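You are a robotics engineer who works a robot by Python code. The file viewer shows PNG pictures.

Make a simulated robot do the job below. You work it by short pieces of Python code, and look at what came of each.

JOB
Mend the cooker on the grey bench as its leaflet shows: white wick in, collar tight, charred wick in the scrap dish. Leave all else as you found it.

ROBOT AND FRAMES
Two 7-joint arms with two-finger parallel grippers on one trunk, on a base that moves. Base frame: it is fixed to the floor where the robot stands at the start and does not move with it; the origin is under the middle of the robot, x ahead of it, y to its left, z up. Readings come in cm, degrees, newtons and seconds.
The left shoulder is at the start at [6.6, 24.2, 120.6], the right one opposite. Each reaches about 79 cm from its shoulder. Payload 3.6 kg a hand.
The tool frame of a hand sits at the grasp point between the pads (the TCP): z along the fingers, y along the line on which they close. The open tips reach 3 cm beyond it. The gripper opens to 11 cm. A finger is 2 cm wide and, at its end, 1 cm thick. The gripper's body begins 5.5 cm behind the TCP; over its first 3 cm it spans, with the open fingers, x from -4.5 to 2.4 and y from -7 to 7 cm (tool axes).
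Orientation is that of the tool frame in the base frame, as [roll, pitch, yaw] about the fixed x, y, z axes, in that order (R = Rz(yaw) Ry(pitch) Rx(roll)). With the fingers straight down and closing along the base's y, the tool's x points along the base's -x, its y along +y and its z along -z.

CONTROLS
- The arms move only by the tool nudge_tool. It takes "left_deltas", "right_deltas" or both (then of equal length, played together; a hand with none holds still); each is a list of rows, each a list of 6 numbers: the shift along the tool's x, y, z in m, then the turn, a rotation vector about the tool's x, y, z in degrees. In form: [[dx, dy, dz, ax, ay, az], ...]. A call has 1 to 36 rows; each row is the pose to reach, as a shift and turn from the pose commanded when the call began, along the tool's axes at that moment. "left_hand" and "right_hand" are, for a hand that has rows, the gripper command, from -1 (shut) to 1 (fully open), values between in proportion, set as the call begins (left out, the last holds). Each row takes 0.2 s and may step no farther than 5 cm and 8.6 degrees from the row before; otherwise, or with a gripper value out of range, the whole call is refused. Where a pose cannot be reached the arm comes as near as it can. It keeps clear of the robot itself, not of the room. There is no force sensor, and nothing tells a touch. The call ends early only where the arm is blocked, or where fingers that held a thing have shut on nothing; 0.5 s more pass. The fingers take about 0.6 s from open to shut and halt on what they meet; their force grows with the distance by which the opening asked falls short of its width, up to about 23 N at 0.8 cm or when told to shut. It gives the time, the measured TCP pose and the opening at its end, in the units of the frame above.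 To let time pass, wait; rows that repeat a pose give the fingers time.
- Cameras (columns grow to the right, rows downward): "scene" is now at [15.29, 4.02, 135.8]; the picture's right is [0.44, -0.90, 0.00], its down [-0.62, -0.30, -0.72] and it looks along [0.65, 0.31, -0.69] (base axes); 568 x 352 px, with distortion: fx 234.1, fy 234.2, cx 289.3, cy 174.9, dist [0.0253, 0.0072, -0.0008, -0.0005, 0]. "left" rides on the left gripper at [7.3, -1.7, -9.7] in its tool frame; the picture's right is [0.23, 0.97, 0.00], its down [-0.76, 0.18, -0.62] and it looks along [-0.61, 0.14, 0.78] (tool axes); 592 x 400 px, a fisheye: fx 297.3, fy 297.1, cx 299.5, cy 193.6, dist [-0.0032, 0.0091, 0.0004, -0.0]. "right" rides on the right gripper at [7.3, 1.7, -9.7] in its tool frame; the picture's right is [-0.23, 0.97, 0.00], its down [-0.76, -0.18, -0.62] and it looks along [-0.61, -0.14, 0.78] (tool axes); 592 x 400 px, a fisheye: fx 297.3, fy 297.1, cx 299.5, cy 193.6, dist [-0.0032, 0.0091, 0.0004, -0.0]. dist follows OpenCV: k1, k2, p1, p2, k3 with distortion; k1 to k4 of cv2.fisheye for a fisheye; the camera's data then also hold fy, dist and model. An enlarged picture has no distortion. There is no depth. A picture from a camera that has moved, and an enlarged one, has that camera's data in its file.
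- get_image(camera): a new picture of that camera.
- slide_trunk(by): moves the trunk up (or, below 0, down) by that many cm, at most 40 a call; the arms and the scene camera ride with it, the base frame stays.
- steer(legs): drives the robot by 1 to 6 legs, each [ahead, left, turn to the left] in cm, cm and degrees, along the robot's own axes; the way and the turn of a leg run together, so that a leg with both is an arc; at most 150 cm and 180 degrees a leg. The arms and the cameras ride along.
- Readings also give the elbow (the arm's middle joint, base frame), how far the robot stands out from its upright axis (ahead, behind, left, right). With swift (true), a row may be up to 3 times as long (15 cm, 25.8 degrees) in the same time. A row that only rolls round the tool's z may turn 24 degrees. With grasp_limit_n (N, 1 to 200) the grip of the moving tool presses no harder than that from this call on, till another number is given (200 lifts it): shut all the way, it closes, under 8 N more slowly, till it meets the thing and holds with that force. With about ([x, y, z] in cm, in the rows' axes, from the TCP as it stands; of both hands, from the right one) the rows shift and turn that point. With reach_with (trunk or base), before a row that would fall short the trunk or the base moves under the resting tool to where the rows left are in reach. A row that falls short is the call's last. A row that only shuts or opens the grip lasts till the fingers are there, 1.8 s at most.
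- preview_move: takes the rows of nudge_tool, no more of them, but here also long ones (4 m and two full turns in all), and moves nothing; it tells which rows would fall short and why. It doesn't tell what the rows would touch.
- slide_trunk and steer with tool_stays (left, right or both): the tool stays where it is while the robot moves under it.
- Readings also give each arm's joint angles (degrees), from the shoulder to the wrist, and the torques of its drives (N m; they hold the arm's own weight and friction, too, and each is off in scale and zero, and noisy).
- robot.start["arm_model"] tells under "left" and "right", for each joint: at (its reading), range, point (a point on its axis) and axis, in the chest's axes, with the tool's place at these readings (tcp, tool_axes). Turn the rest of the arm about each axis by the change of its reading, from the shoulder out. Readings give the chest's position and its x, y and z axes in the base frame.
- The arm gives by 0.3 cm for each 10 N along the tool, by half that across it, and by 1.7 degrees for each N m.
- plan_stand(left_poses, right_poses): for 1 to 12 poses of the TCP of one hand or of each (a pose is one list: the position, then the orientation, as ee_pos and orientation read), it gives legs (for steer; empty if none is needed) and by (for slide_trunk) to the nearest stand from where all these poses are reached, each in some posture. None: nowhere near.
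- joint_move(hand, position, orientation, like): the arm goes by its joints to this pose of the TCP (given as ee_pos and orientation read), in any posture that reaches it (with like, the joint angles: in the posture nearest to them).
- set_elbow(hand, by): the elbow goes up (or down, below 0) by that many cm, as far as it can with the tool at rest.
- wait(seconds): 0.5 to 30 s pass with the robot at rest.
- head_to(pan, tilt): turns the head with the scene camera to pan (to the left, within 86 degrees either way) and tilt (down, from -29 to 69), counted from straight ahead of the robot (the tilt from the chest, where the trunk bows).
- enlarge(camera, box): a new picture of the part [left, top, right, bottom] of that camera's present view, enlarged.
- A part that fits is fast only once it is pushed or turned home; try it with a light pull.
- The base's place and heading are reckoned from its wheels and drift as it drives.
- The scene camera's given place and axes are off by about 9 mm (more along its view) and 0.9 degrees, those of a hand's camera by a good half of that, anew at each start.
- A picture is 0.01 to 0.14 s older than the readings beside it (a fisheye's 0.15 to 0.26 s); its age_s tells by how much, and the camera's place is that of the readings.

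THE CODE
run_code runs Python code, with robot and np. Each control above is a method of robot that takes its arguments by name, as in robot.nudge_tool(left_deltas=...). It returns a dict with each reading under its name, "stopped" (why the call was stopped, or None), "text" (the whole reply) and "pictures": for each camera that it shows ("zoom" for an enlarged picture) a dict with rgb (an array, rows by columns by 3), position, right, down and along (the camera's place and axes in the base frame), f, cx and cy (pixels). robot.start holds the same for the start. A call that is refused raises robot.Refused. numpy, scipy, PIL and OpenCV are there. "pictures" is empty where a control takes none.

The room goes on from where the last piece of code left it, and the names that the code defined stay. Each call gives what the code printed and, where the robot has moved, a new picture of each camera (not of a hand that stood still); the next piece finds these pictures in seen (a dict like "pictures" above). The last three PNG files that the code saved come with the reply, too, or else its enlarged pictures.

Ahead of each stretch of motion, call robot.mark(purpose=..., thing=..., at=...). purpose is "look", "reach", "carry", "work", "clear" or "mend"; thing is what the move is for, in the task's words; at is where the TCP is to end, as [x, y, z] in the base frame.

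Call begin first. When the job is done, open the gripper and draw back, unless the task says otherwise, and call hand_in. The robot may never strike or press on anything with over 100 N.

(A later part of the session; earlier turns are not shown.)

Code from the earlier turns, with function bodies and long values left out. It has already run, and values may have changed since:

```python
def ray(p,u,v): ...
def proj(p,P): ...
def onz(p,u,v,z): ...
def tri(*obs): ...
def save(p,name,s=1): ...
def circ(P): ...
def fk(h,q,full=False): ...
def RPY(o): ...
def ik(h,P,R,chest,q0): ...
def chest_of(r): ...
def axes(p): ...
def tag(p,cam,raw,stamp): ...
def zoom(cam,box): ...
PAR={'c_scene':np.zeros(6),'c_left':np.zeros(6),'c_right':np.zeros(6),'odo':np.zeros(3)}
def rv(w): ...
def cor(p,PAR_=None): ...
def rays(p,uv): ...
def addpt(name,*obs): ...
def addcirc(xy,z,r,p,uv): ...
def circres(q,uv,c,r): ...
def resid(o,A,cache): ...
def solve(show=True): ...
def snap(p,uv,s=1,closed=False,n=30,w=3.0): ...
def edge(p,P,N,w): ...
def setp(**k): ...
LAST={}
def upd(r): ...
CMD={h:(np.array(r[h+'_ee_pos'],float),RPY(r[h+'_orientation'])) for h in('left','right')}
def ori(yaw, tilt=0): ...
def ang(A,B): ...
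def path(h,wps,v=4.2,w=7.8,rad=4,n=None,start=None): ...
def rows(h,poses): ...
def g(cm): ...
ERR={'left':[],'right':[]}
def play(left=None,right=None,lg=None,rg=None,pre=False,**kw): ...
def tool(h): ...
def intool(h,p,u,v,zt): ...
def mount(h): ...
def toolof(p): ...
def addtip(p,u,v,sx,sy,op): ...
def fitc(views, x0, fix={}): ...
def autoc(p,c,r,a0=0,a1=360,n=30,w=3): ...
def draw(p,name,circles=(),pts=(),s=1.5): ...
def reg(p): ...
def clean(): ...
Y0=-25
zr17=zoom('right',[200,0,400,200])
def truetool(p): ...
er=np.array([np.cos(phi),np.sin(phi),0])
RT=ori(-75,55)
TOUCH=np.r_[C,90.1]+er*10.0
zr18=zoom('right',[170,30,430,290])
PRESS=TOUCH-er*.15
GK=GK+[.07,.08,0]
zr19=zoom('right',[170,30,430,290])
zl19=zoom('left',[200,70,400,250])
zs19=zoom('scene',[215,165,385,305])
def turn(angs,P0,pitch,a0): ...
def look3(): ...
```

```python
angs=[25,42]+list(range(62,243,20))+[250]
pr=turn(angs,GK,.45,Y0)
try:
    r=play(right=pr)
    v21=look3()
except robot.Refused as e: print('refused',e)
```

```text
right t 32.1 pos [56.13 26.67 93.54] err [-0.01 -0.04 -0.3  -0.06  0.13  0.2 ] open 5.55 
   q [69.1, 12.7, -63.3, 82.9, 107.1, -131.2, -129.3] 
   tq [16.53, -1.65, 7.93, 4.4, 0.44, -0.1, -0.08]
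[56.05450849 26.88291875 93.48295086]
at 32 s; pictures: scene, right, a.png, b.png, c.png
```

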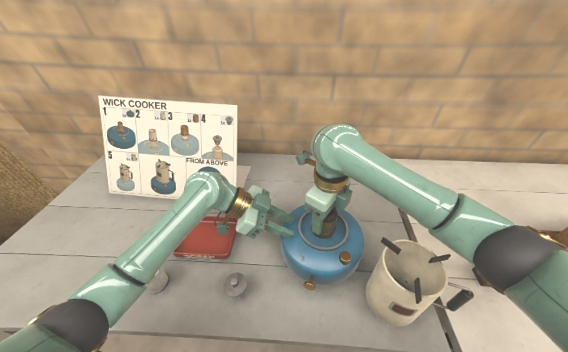

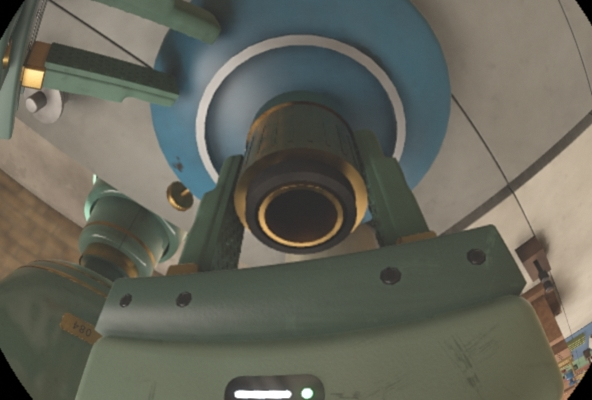

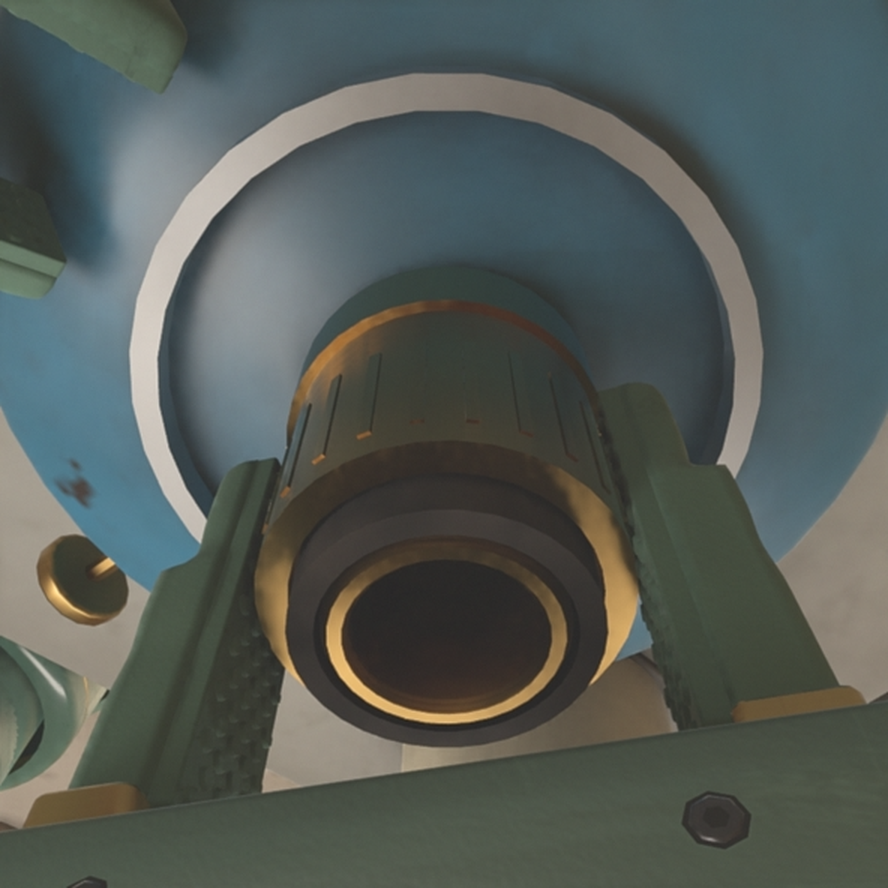

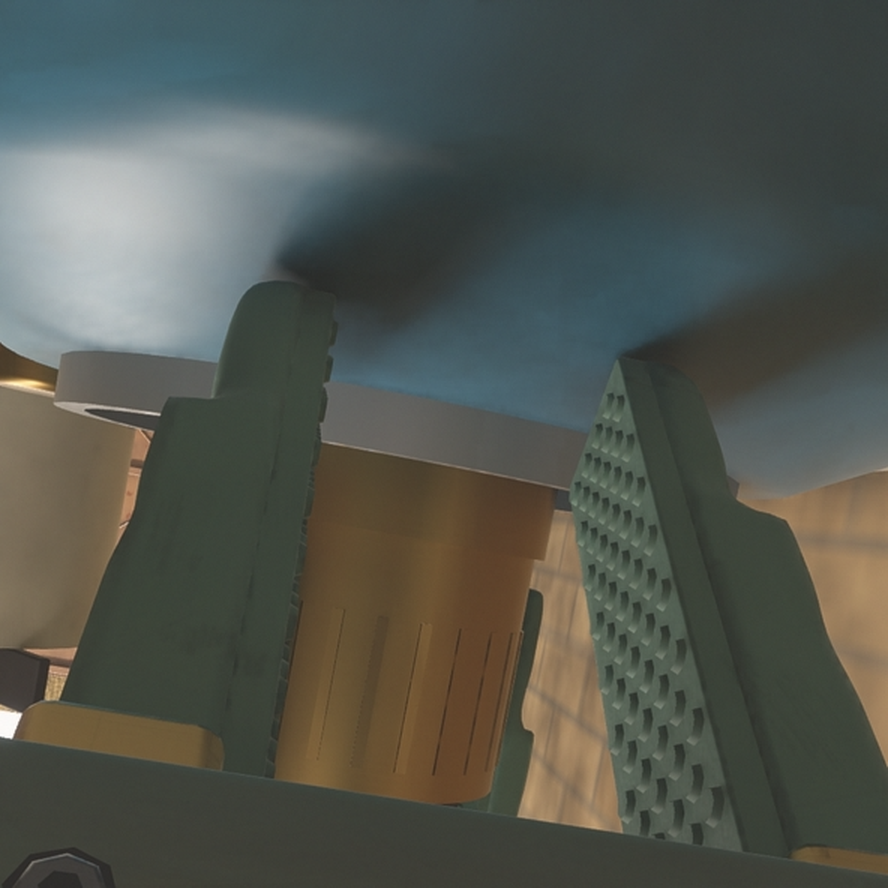

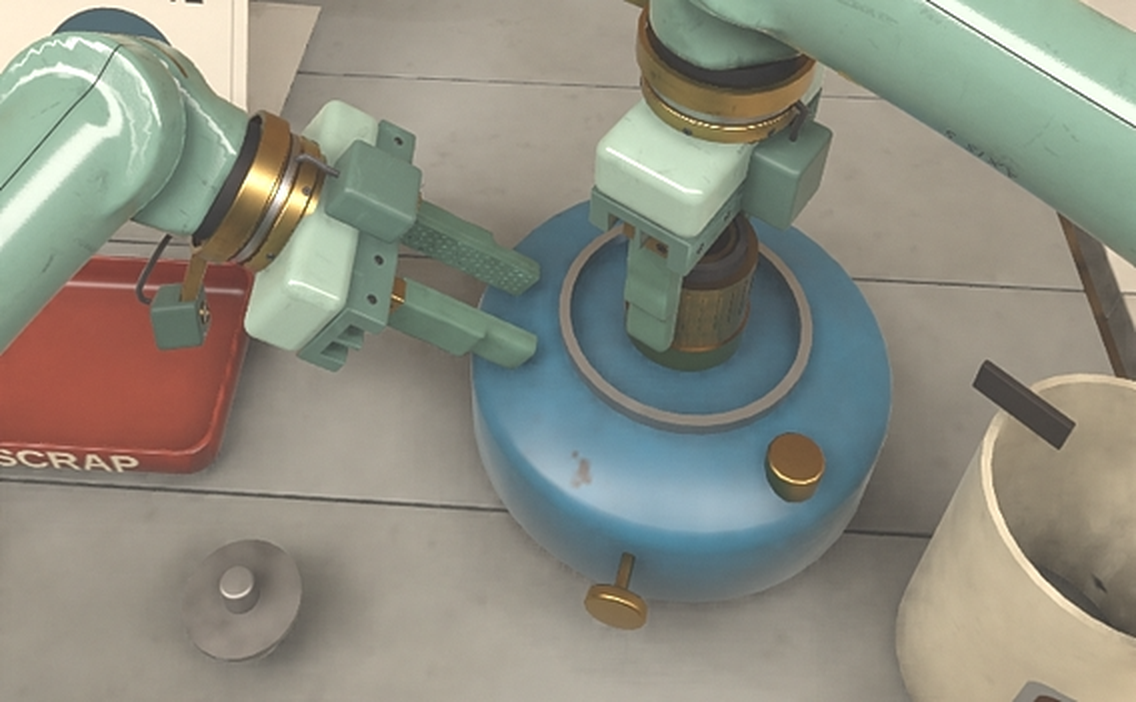

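```python
FREE={'right':[([114.9,4.8,-96.9,107.1,134.2,-95.8,128.9],[12.64,2.3,7.78,-1.92,.15,0,0]),([85.9,50.6,-71.8,108.6,122.9,-98.8,10.1],[13.88,1.13,8.31,.6,.32,.2,0]),([75.9,44.7,-73.8,105.3,108.7,-90.2,7.1],[13.39,2.51,8.16,2.32,.07,.37,0]),([61.1,78.6,-79.6,121.3,100.6,-65.3,-19.4],[7.54,6.3,6.87,1.97,.17,.19,.1]),([78.6,81.1,-67.5,128.4,126.6,-103.4,7.5],[7.14,3.16,6.96,.22,.18,.13,0]),([100.9,17.3,-95.8,85.5,126,-103.6,138.6],[16.53,1.23,8.31,-.23,0,.1,0]),([92.2,16.8,-97.6,83.6,115.2,-96.7,135.1],[16.04,.41,7.76,.42,.17,0,0])],
'left':[([94.8,82.1,-60.8,126.1,164,-145.2,104.9],[7.28,.43,6.08,-1.39,0,.06,0]),([91.2,-3.4,-70.8,66.9,125.1,-132.8,55],[17.41,-.75,6.4,1.39,0,0,0]),([83.7,-3.2,-70,68.1,115.8,-129.6,51.8],[16.75,-1.46,6.13,2.33,0,0,0]),([92.1,-3.3,-70.9,67.2,126.6,-133.5,55.8],[16.69,-1.37,6.24,1.2,0,0,0]),([54.2,37.1,-68.8,118.5,99.4,-122.4,53.3],[11.83,1.38,6,3.27,0,0,0]),([39.2,19.3,-31.5,86.9,105.3,-89.4,-32.9],[13.1,.51,4.01,5.87,.52,.67,.04])]}
def jac(h,q):
    cp,cR=chest_of(LAST);q=np.array(q,float)
    def pts(q):
        P,R,p=fk(h,q,True);return np.array([p[2],p[3],p[5],P-R[:,2]*9,P])@cR.T/100
    return np.array([(pts(q+np.eye(7)[i]*.01)-pts(q))/np.radians(.01) for i in range(7)])
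def force(h,q=None,t=None):
    A=np.vstack([jac(h,a)[:,:4,2] for a,b in FREE[h]]);b=np.concatenate([b for a,b in FREE[h]]);sg=np.array([.4,.4,.25,.15,.08,.06,.05]);W=np.tile(1/sg,len(FREE[h]))
    m=np.linalg.lstsq(A*W[:,None],b*W,rcond=None)[0]
    J=jac(h,LAST[h+'_joint angles'] if q is None else q);d=np.array(LAST[h+'_joint torques'] if t is None else t)-J[:,:4,2]@m
    return np.linalg.lstsq(J[:4,4,:]/sg[:4,None],d[:4]/sg[:4],rcond=None)[0].round(1),d.round(2)
print('force the hand exerts',force('right'),force('left'))
print(force('right',[88.7,16.9,-92.4,83.2,113.6,-101.5,96.6],[17.36,-.46,9.21,.92,.17,.1,-.07]))
for a,b in FREE['right']: print(force('right',a,b)[0])
```

```text
force the hand exerts (array([-2. , -1.9,  4.4]), array([ 0.42,  0.03,  1.34,  0.72,  0.44, -0.1 , -0.08])) (array([ 3.5, -2.4, -8.4]), array([-2.81,  0.13, -1.93, -2.27, -1.08, -0.47,  0.05]))
(array([0.5, 1. , 2.7]), array([ 0.78,  0.01,  1.41,  0.05,  0.17,  0.1 , -0.07]))
[-0.1 -0.6  1. ]
[-0.1 -0.7  0.9]
[-3.1 -4.4  2.3]
[-1.2 -2.7  1.6]
[-1.5 -1.1 -0.3]
[-1.7 -2.9  2.2]
[-0.6 -1.4  0.3]
at 32 s; pictures: none, as the robot has not moved
```

```python
P=CMD['right'][0].copy()
r=play(right=[(P+[0,0,.25],ori(250))])
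print(force('right'))
v22=look3()
```

```text
right t 32.5 pos [56.14 26.67 93.54] err [ 0.   -0.04 -0.55 -0.06  0.13  0.2 ] open 5.55 
   q [69.1, 12.8, -63.3, 83.1, 107.2, -131.2, -129.3] 
   tq [20.89, -0.17, 9.31, 5.26, 0.66, -0.39, 0.06]
(array([-3.7, -8.2, 14.2]), array([ 4.79,  1.5 ,  2.72,  1.58,  0.66, -0.39,  0.06]))
[56.04901846 26.8803413  93.48270854]
at 33 s; pictures: scene, a.png, b.png, c.png
```

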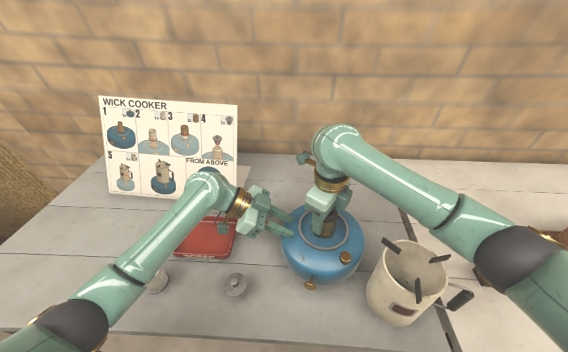

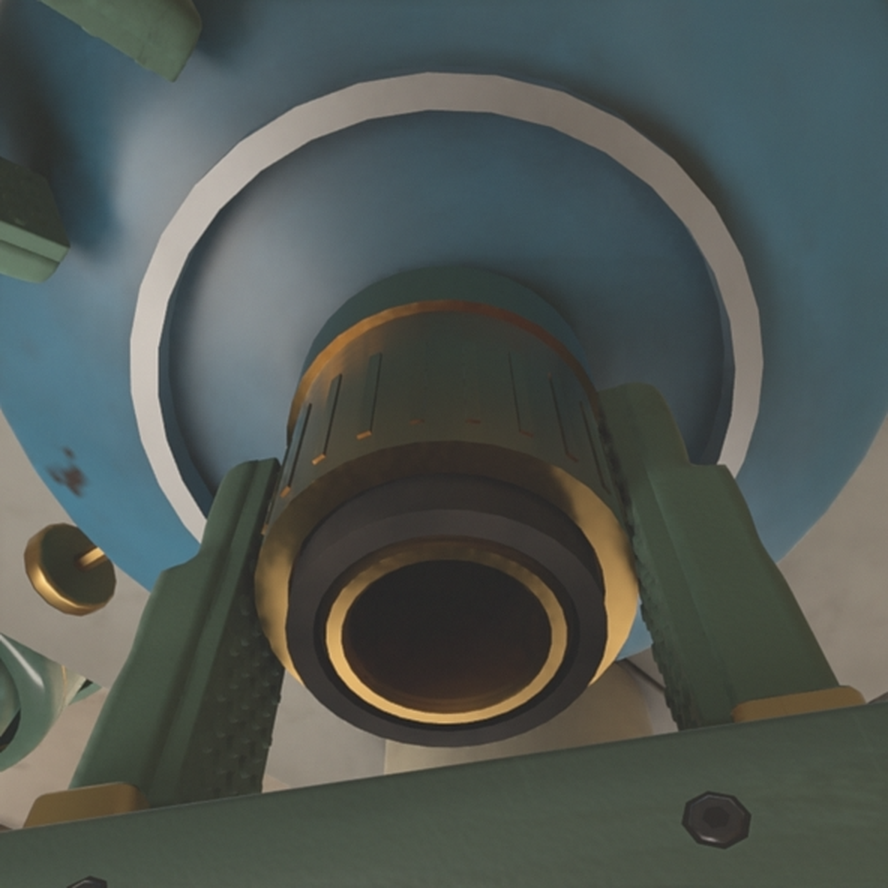

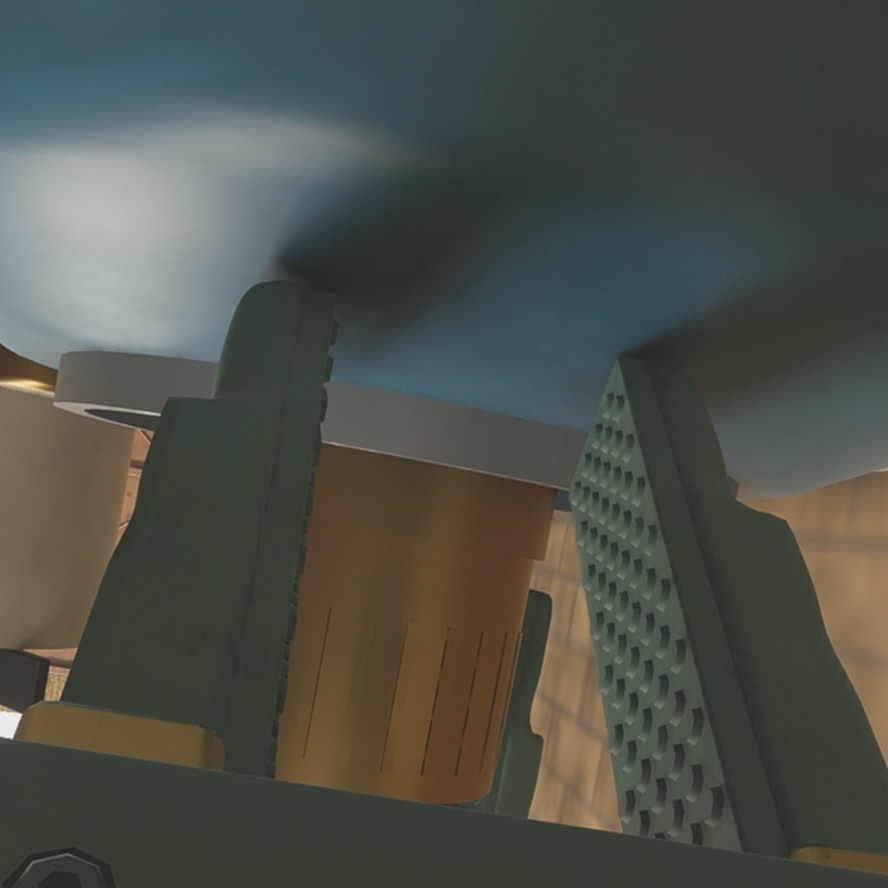

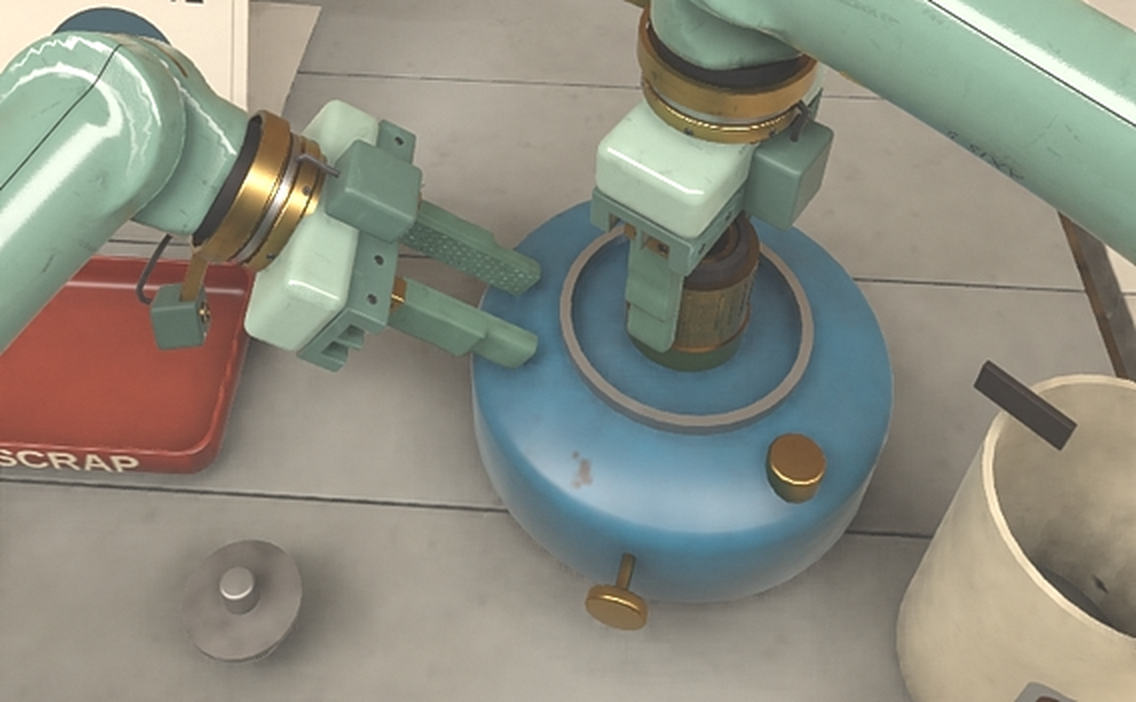

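```python
def sweep(a0,a1,step=22,soft=3):
    N=int(np.ceil(abs(a1-a0)/step+soft-1));sp=np.minimum(1,np.minimum((np.arange(N)+1)/soft,(N-np.arange(N))/soft))
    return list(a0+(a1-a0)*np.cumsum(sp)/sp.sum())
G2=GK+[0,0,.12]
r=play(right=[(G2,ori(250))]+turn(sweep(250,Y0,23,2),G2,0,0),rg=7)
r=play(right=[CMD['right']],rg=0)
v23=look3();save(v23[0],'d.png',1.5)
pr=[(p+[0,0,.12],R) for p,R in turn(sweep(Y0,112,20),G2,.2,Y0)]
r=play(right=pr);print(force('right'))
v24=look3()
save(np.hstack([v23[0]['rgb'],v24[0]['rgb']]),'a.png')
```

```text
right t 35.7 pos [55.93 26.69 93.45] err [-0.21 -0.02 -0.17 -0.09 -0.18 -0.5 ] open 7.09 
   q [92.5, 16.7, -97.6, 83.4, 115.4, -96.6, 135.4] 
   tq [16.41, 0.78, 7.73, 0.36, 0.16, 0.01, -0.01]
right t 36.6 pos [55.95 26.72 93.45] err [-0.19  0.01 -0.17 -0.18 -0.14 -0.2 ] open 5.56 
   q [92.4, 16.7, -97.5, 83.3, 115.4, -96.6, 135.0] 
   tq [16.28, 1.64, 7.19, -0.06, -0.07, -0.47, 0.02]
[56.0964132  26.80684503 93.53250409]
right t 38.8 pos [56.21 26.54 93.61] err [ 0.07 -0.17 -0.21  0.15  0.17 -0.1 ] open 5.56 
   q [80.1, 16.6, -79.7, 83.4, 110.4, -113.7, 3.6] 
   tq [17.33, -2.52, 9.38, 2.89, 0.55, 0.24, -0.06]
(array([-0.2,  3.6,  3.1]), array([ 0.92, -1.59,  1.82,  0.78,  0.55,  0.24, -0.06]))
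[56.09551966 26.79360591 93.69950424]
at 39 s; pictures: scene, right, b.png, c.png, a.png
```

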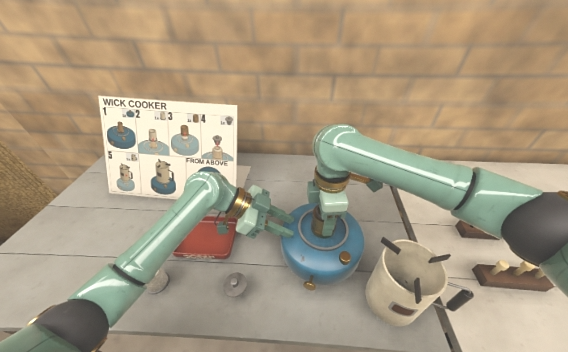

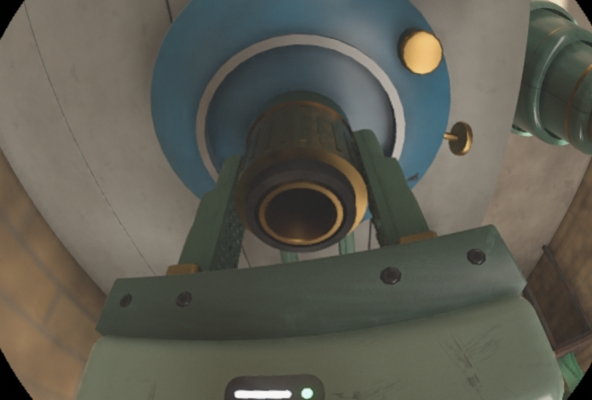

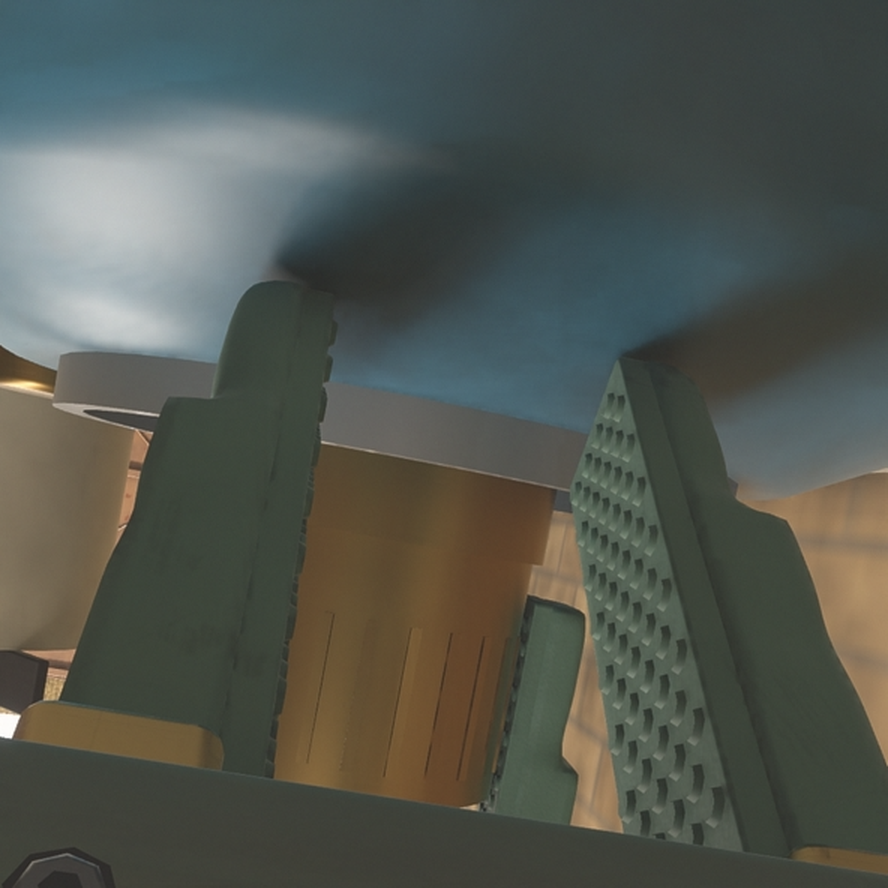

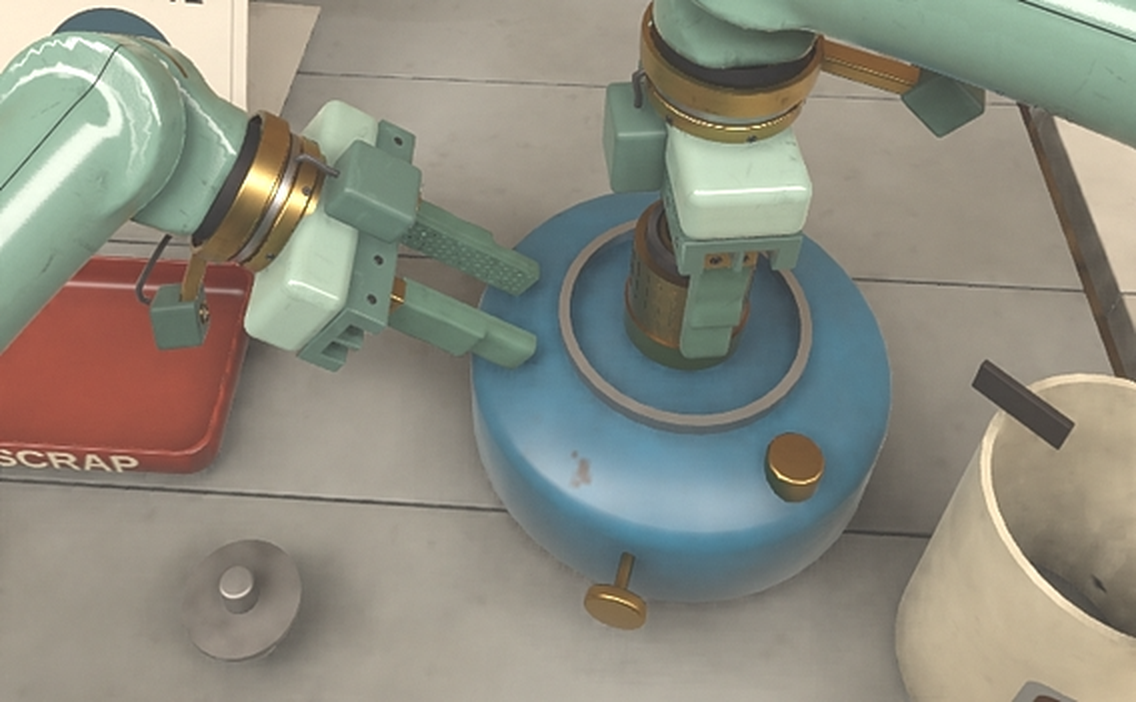

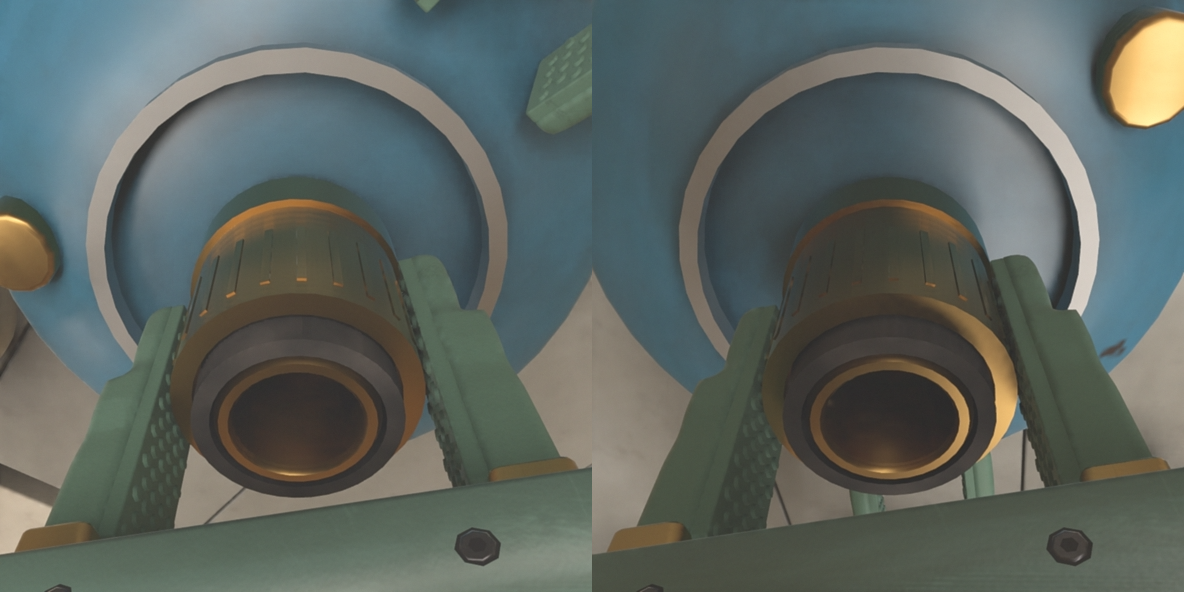

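```python
an=sweep(112,255,20)
pr=[(p+[0,0,.12+.22*(i+1)/len(an)],R) for i,(p,R) in enumerate(turn(an,G2,.2,Y0))]
r=play(right=pr);print(force('right'))
v25=look3()
```

```text
right t 41.1 pos [56.14 26.74 93.69] err [ 0.    0.03 -0.43 -0.19  0.05  0.3 ] open 5.56 
   q [68.7, 12.5, -62.5, 83.2, 107.4, -132.6, -133.6] 
   tq [18.96, -0.34, 8.98, 4.37, 0.3, -0.59, -0.08]
(array([ 0.2, -4.4,  8.6]), array([ 2.88,  1.37,  2.45,  0.63,  0.3 , -0.59, -0.08]))
[56.08415285 26.86874206 93.62997481]
at 41 s; pictures: scene, right, a.png, b.png, c.png
```

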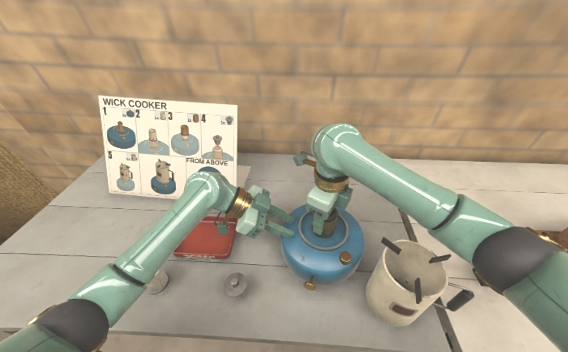

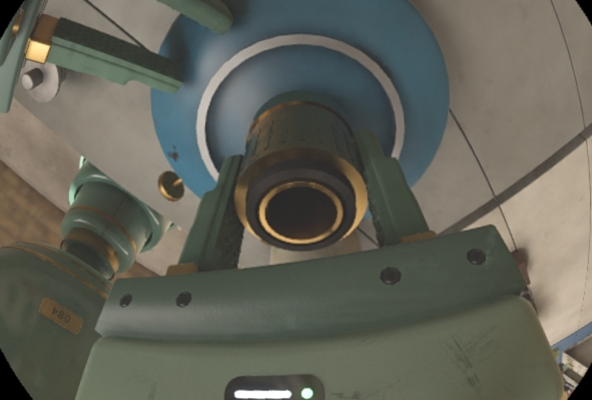

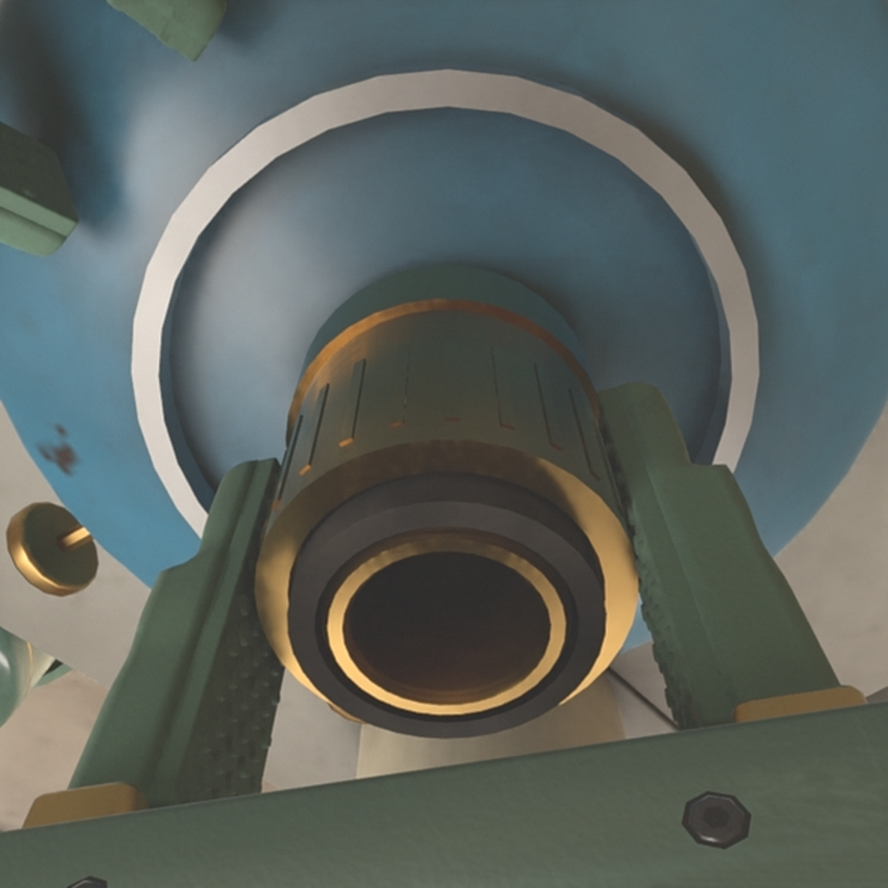

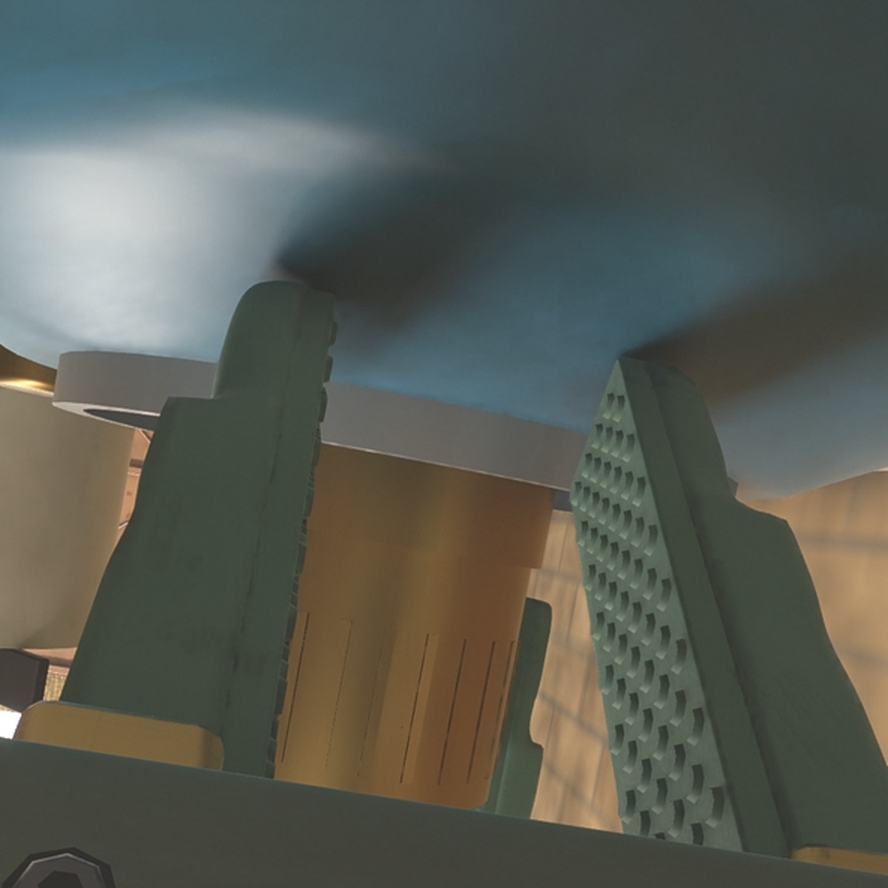

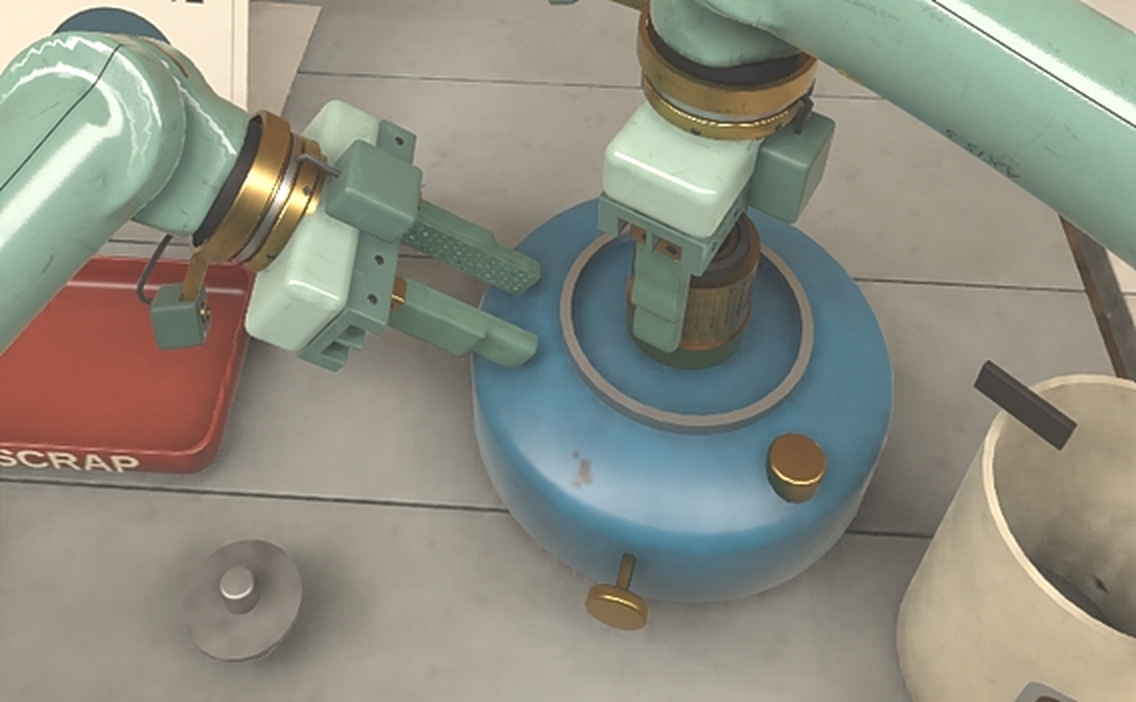

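```python
G3=GK+[0,0,.28]
r=play(right=[(G3,ori(255))]+turn(sweep(255,Y0,23,2),G3,0,0),rg=7)
r=play(right=[CMD['right']],rg=0)
v26=look3()
an=sweep(Y0,160,20)
pr=[(p+[0,0,.3*min(1,(i+1)/4)],R) for i,(p,R) in enumerate(turn(an,G3,.2,Y0))]
r=play(right=pr);print(force('right'))
v27=look3()
```

```text
right t 44.4 pos [56.15 26.65 93.72] err [ 0.01 -0.06 -0.06 -0.18 -0.14 -0.  ] open 6.95 
   q [92.2, 16.8, -97.1, 83.5, 115.3, -97.3, 135.2] 
   tq [16.63, 0.07, 7.76, -0.06, 0.2, 0.01, 0.02]
right t 45.3 pos [56.19 26.65 93.69] err [ 0.05 -0.06 -0.09 -0.13 -0.27  0.  ] open 5.49 
   q [92.2, 16.7, -97.0, 83.3, 115.4, -97.3, 135.3] 
   tq [16.12, -0.1, 7.62, 0.61, 0.15, 0.04, -0.03]
[56.09634104 26.81274418 93.7505882 ]
right t 48.1 pos [56.16 26.64 93.83] err [ 0.02 -0.07 -0.35 -0.03 -0.09  0.  ] open 5.49 
   q [75.4, 15.4, -72.6, 83.4, 108.9, -121.1, -42.1] 
   tq [18.73, -1.8, 9.87, 4.25, 0.52, 0.08, -0.08]
(array([-3. , -1.6,  9.3]), array([ 2.44, -0.58,  2.63,  1.47,  0.52,  0.08, -0.08]))
[56.20087477 26.6421925  93.71918641]
at 48 s; pictures: scene, right, a.png, b.png, c.png
```

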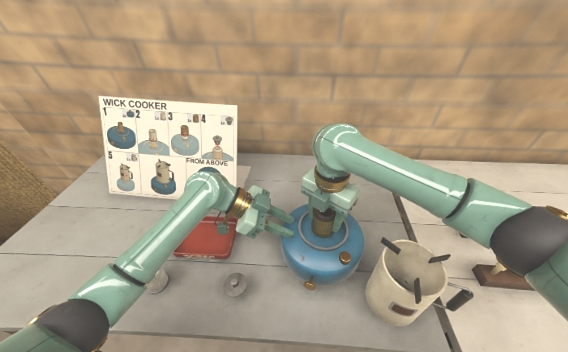

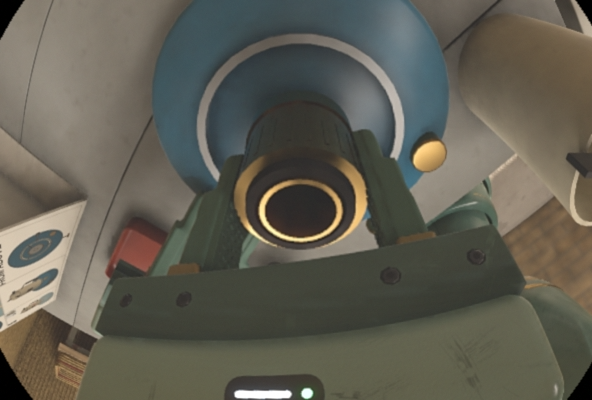

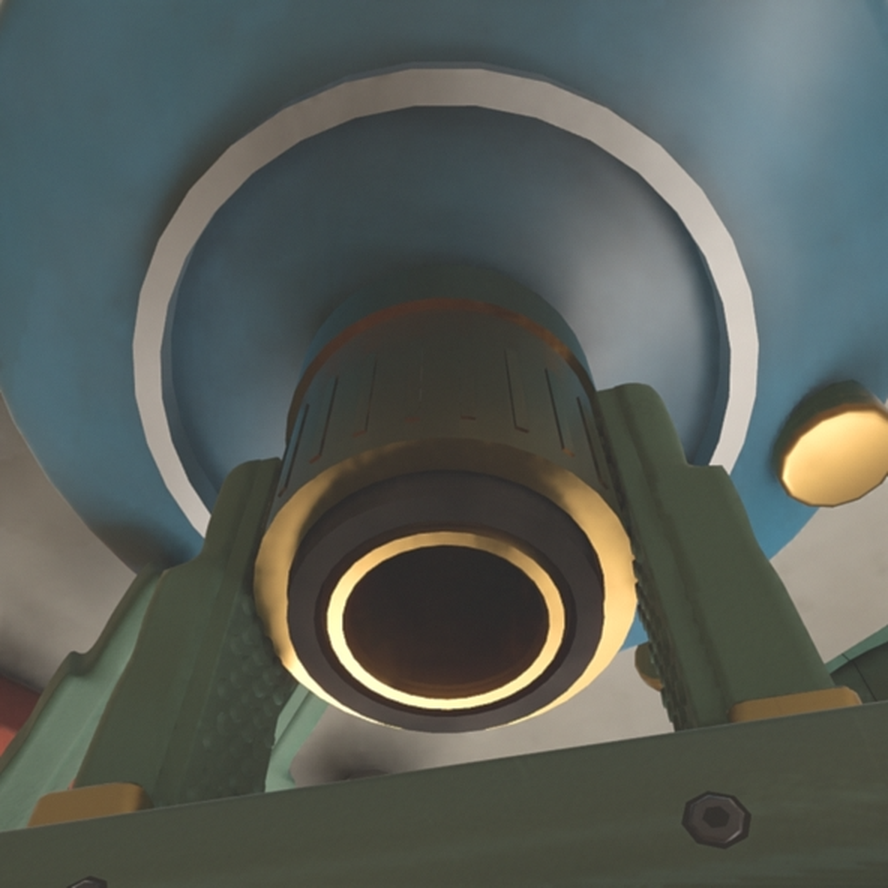

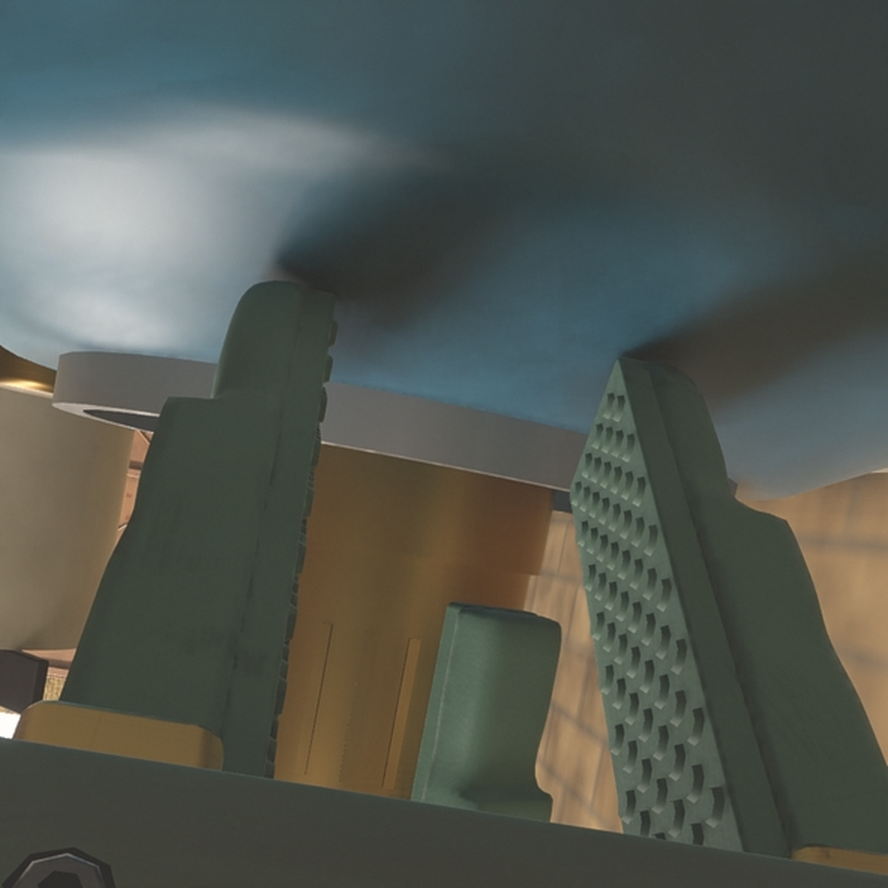

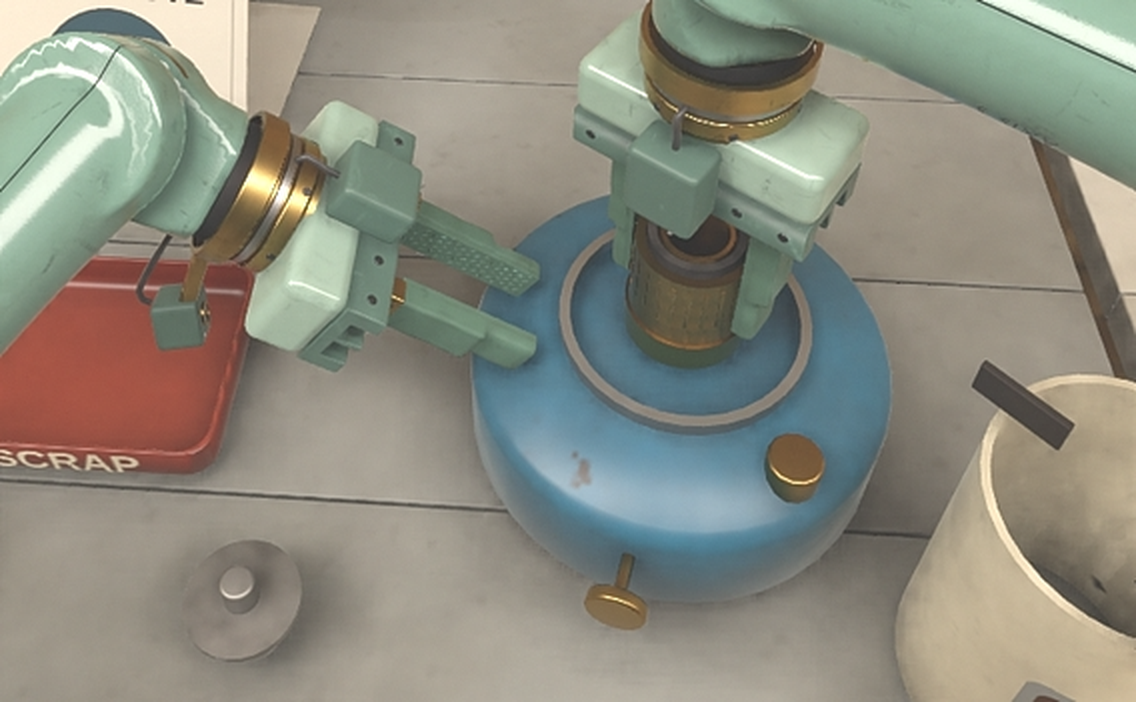

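```python
an=sweep(160,258,20)
pr=[(p+[0,0,.3],R) for i,(p,R) in enumerate(turn(an,G3,.2,Y0))]
r=play(right=pr);print(force('right'))
v28=look3()
```

```text
right t 49.8 pos [56.14 26.68 93.88] err [ 0.   -0.03 -0.36 -0.   -0.    0.1 ] open 5.49 
   q [68.2, 12.3, -61.4, 83.5, 107.6, -133.9, -135.8] 
   tq [18.06, -2.6, 8.34, 4.94, 0.45, 0.05, 0.08]
(array([-0.8,  0.2,  6.3]), array([ 2.01, -0.86,  1.88,  1.14,  0.45,  0.05,  0.08]))
[56.12933483 26.81935182 93.83338214]
at 50 s; pictures: scene, right, a.png, b.png, c.png
```

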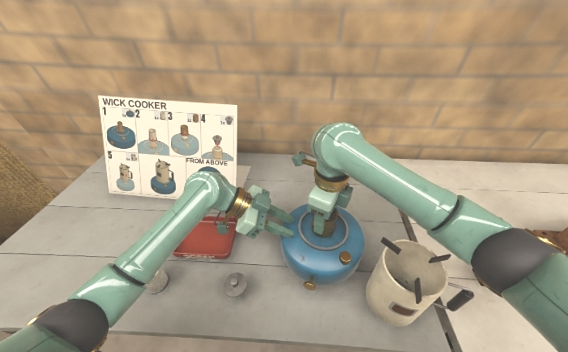

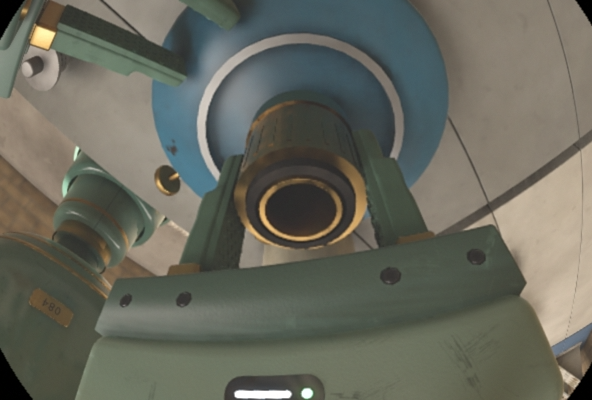

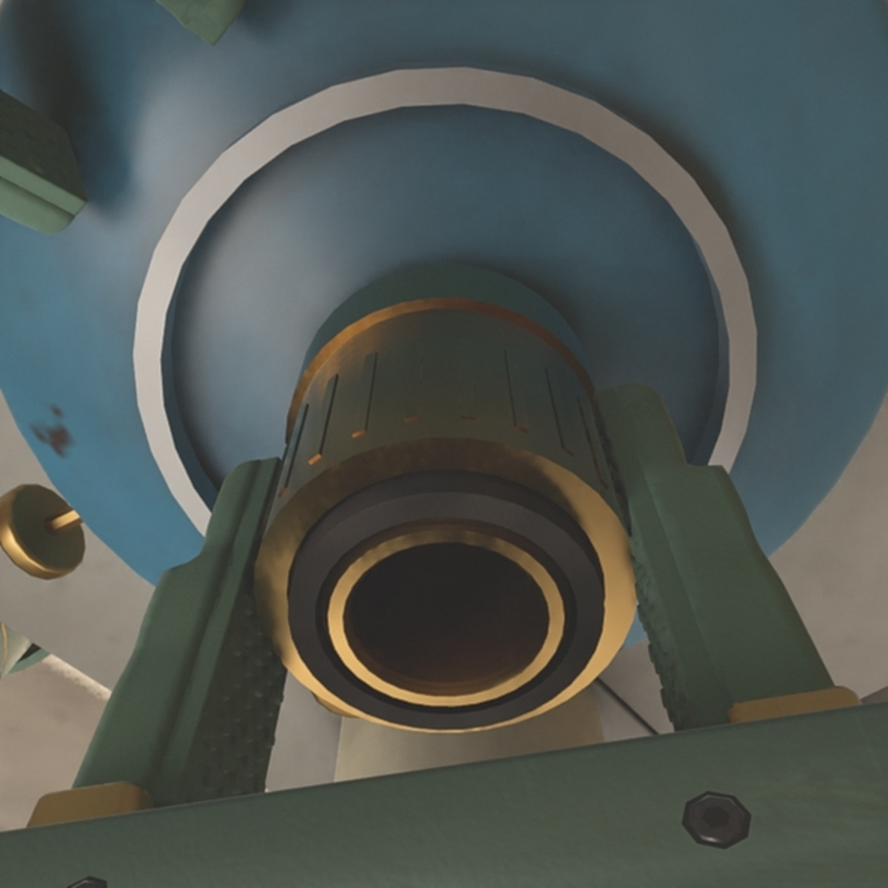

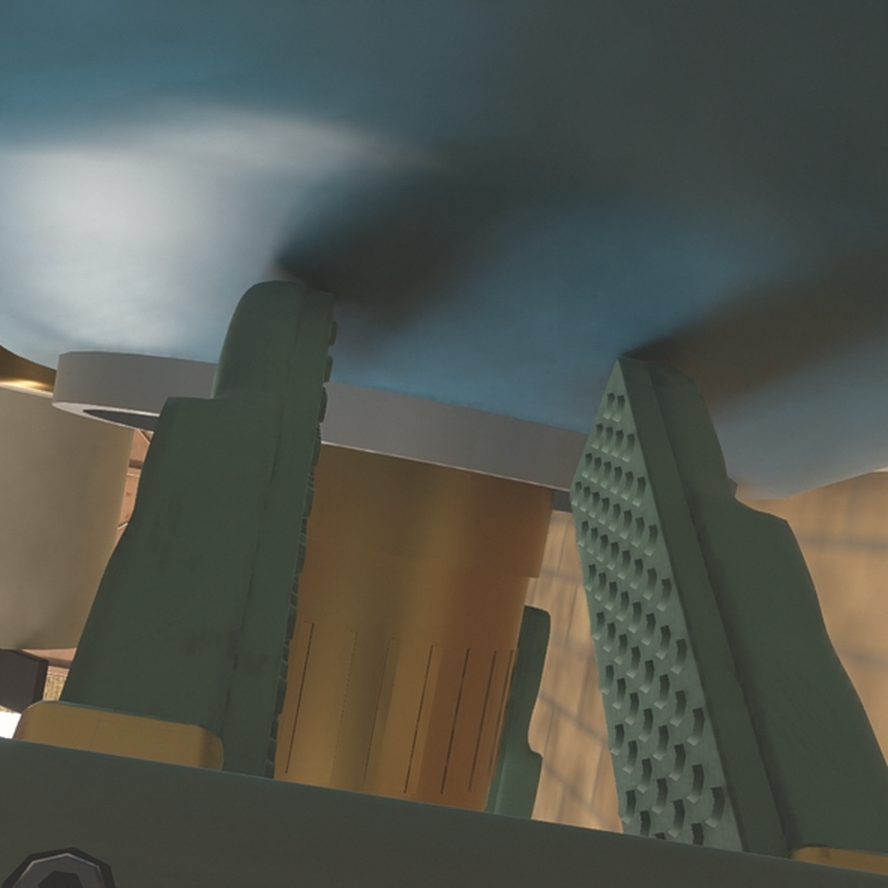

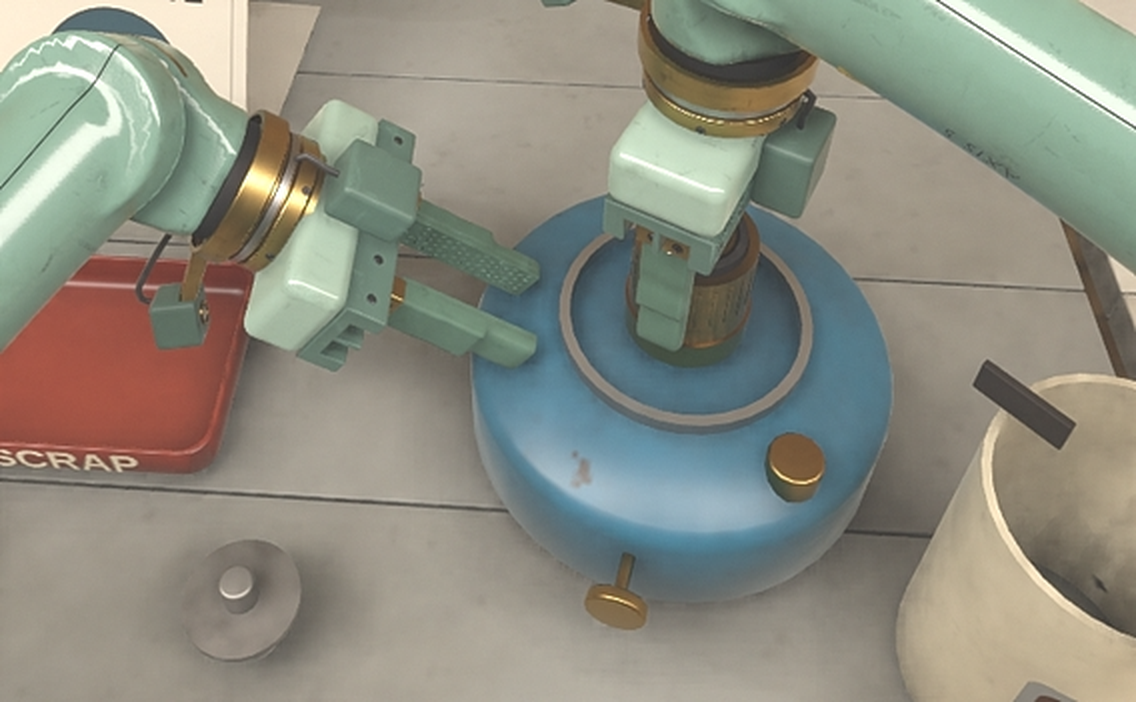

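```python
TOT=838;Y1=258
def stroke_out():
    global TOT,GN
    GN=GK+[0,0,.2*TOT/360-.02]
    play(right=[(GN,ori(Y1))]+turn(sweep(Y1,Y0,23,2),GN,0,0),rg=7)
    r=play(right=[CMD['right']],rg=0);z0=r['right_ee_pos'][2]
    an=sweep(Y0,Y1,21)
    r=play(right=[(p+[0,0,.32*min(1,(i+1)/4)],R) for i,(p,R) in enumerate(turn(an,GN,.2,Y0))])
    TOT+=Y1-Y0;F=force('right')[0];dz=r['right_ee_pos'][2]-z0;print('TOT',TOT,'rise',round(dz,2),'F',F)
    return dz<.27 and F[2]>4.5 and not r['stopped'] and abs(ERR['right'][-1][5])<.8
for k in range(2):
    if not stroke_out(): break
v29=look3()
```

```text
right t 53.2 pos [56.06 26.57 93.83] err [-0.08 -0.14 -0.12  0.01 -0.22 -0.2 ] open 6.97 
   q [92.0, 17.0, -96.4, 83.7, 115.3, -97.8, 135.7] 
   tq [15.76, 0.21, 7.93, 0.5, -0.01, 0.05, 0.03]
right t 54.1 pos [56.08 26.62 93.82] err [-0.06 -0.09 -0.13  0.01 -0.22  0.  ] open 5.53 
   q [91.9, 16.9, -96.3, 83.7, 115.2, -97.8, 135.5] 
   tq [15.22, -0.33, 7.7, 1.26, 0.57, 0.0, -0.1]
right t 57.7 pos [56.21 26.69 94.25] err [ 0.07 -0.02 -0.17 -0.12 -0.08  0.2 ] open 5.53 
   q [67.7, 11.6, -59.8, 83.6, 108.3, -136.6, -134.4] 
   tq [16.34, -1.54, 7.1, 3.64, 0.14, -0.09, -0.03]
TOT 1121 rise 0.43 F [2.6 1.  0.1]
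[55.93259287 26.85291601 94.39210394]
at 58 s; pictures: scene, right, a.png, b.png, c.png
```

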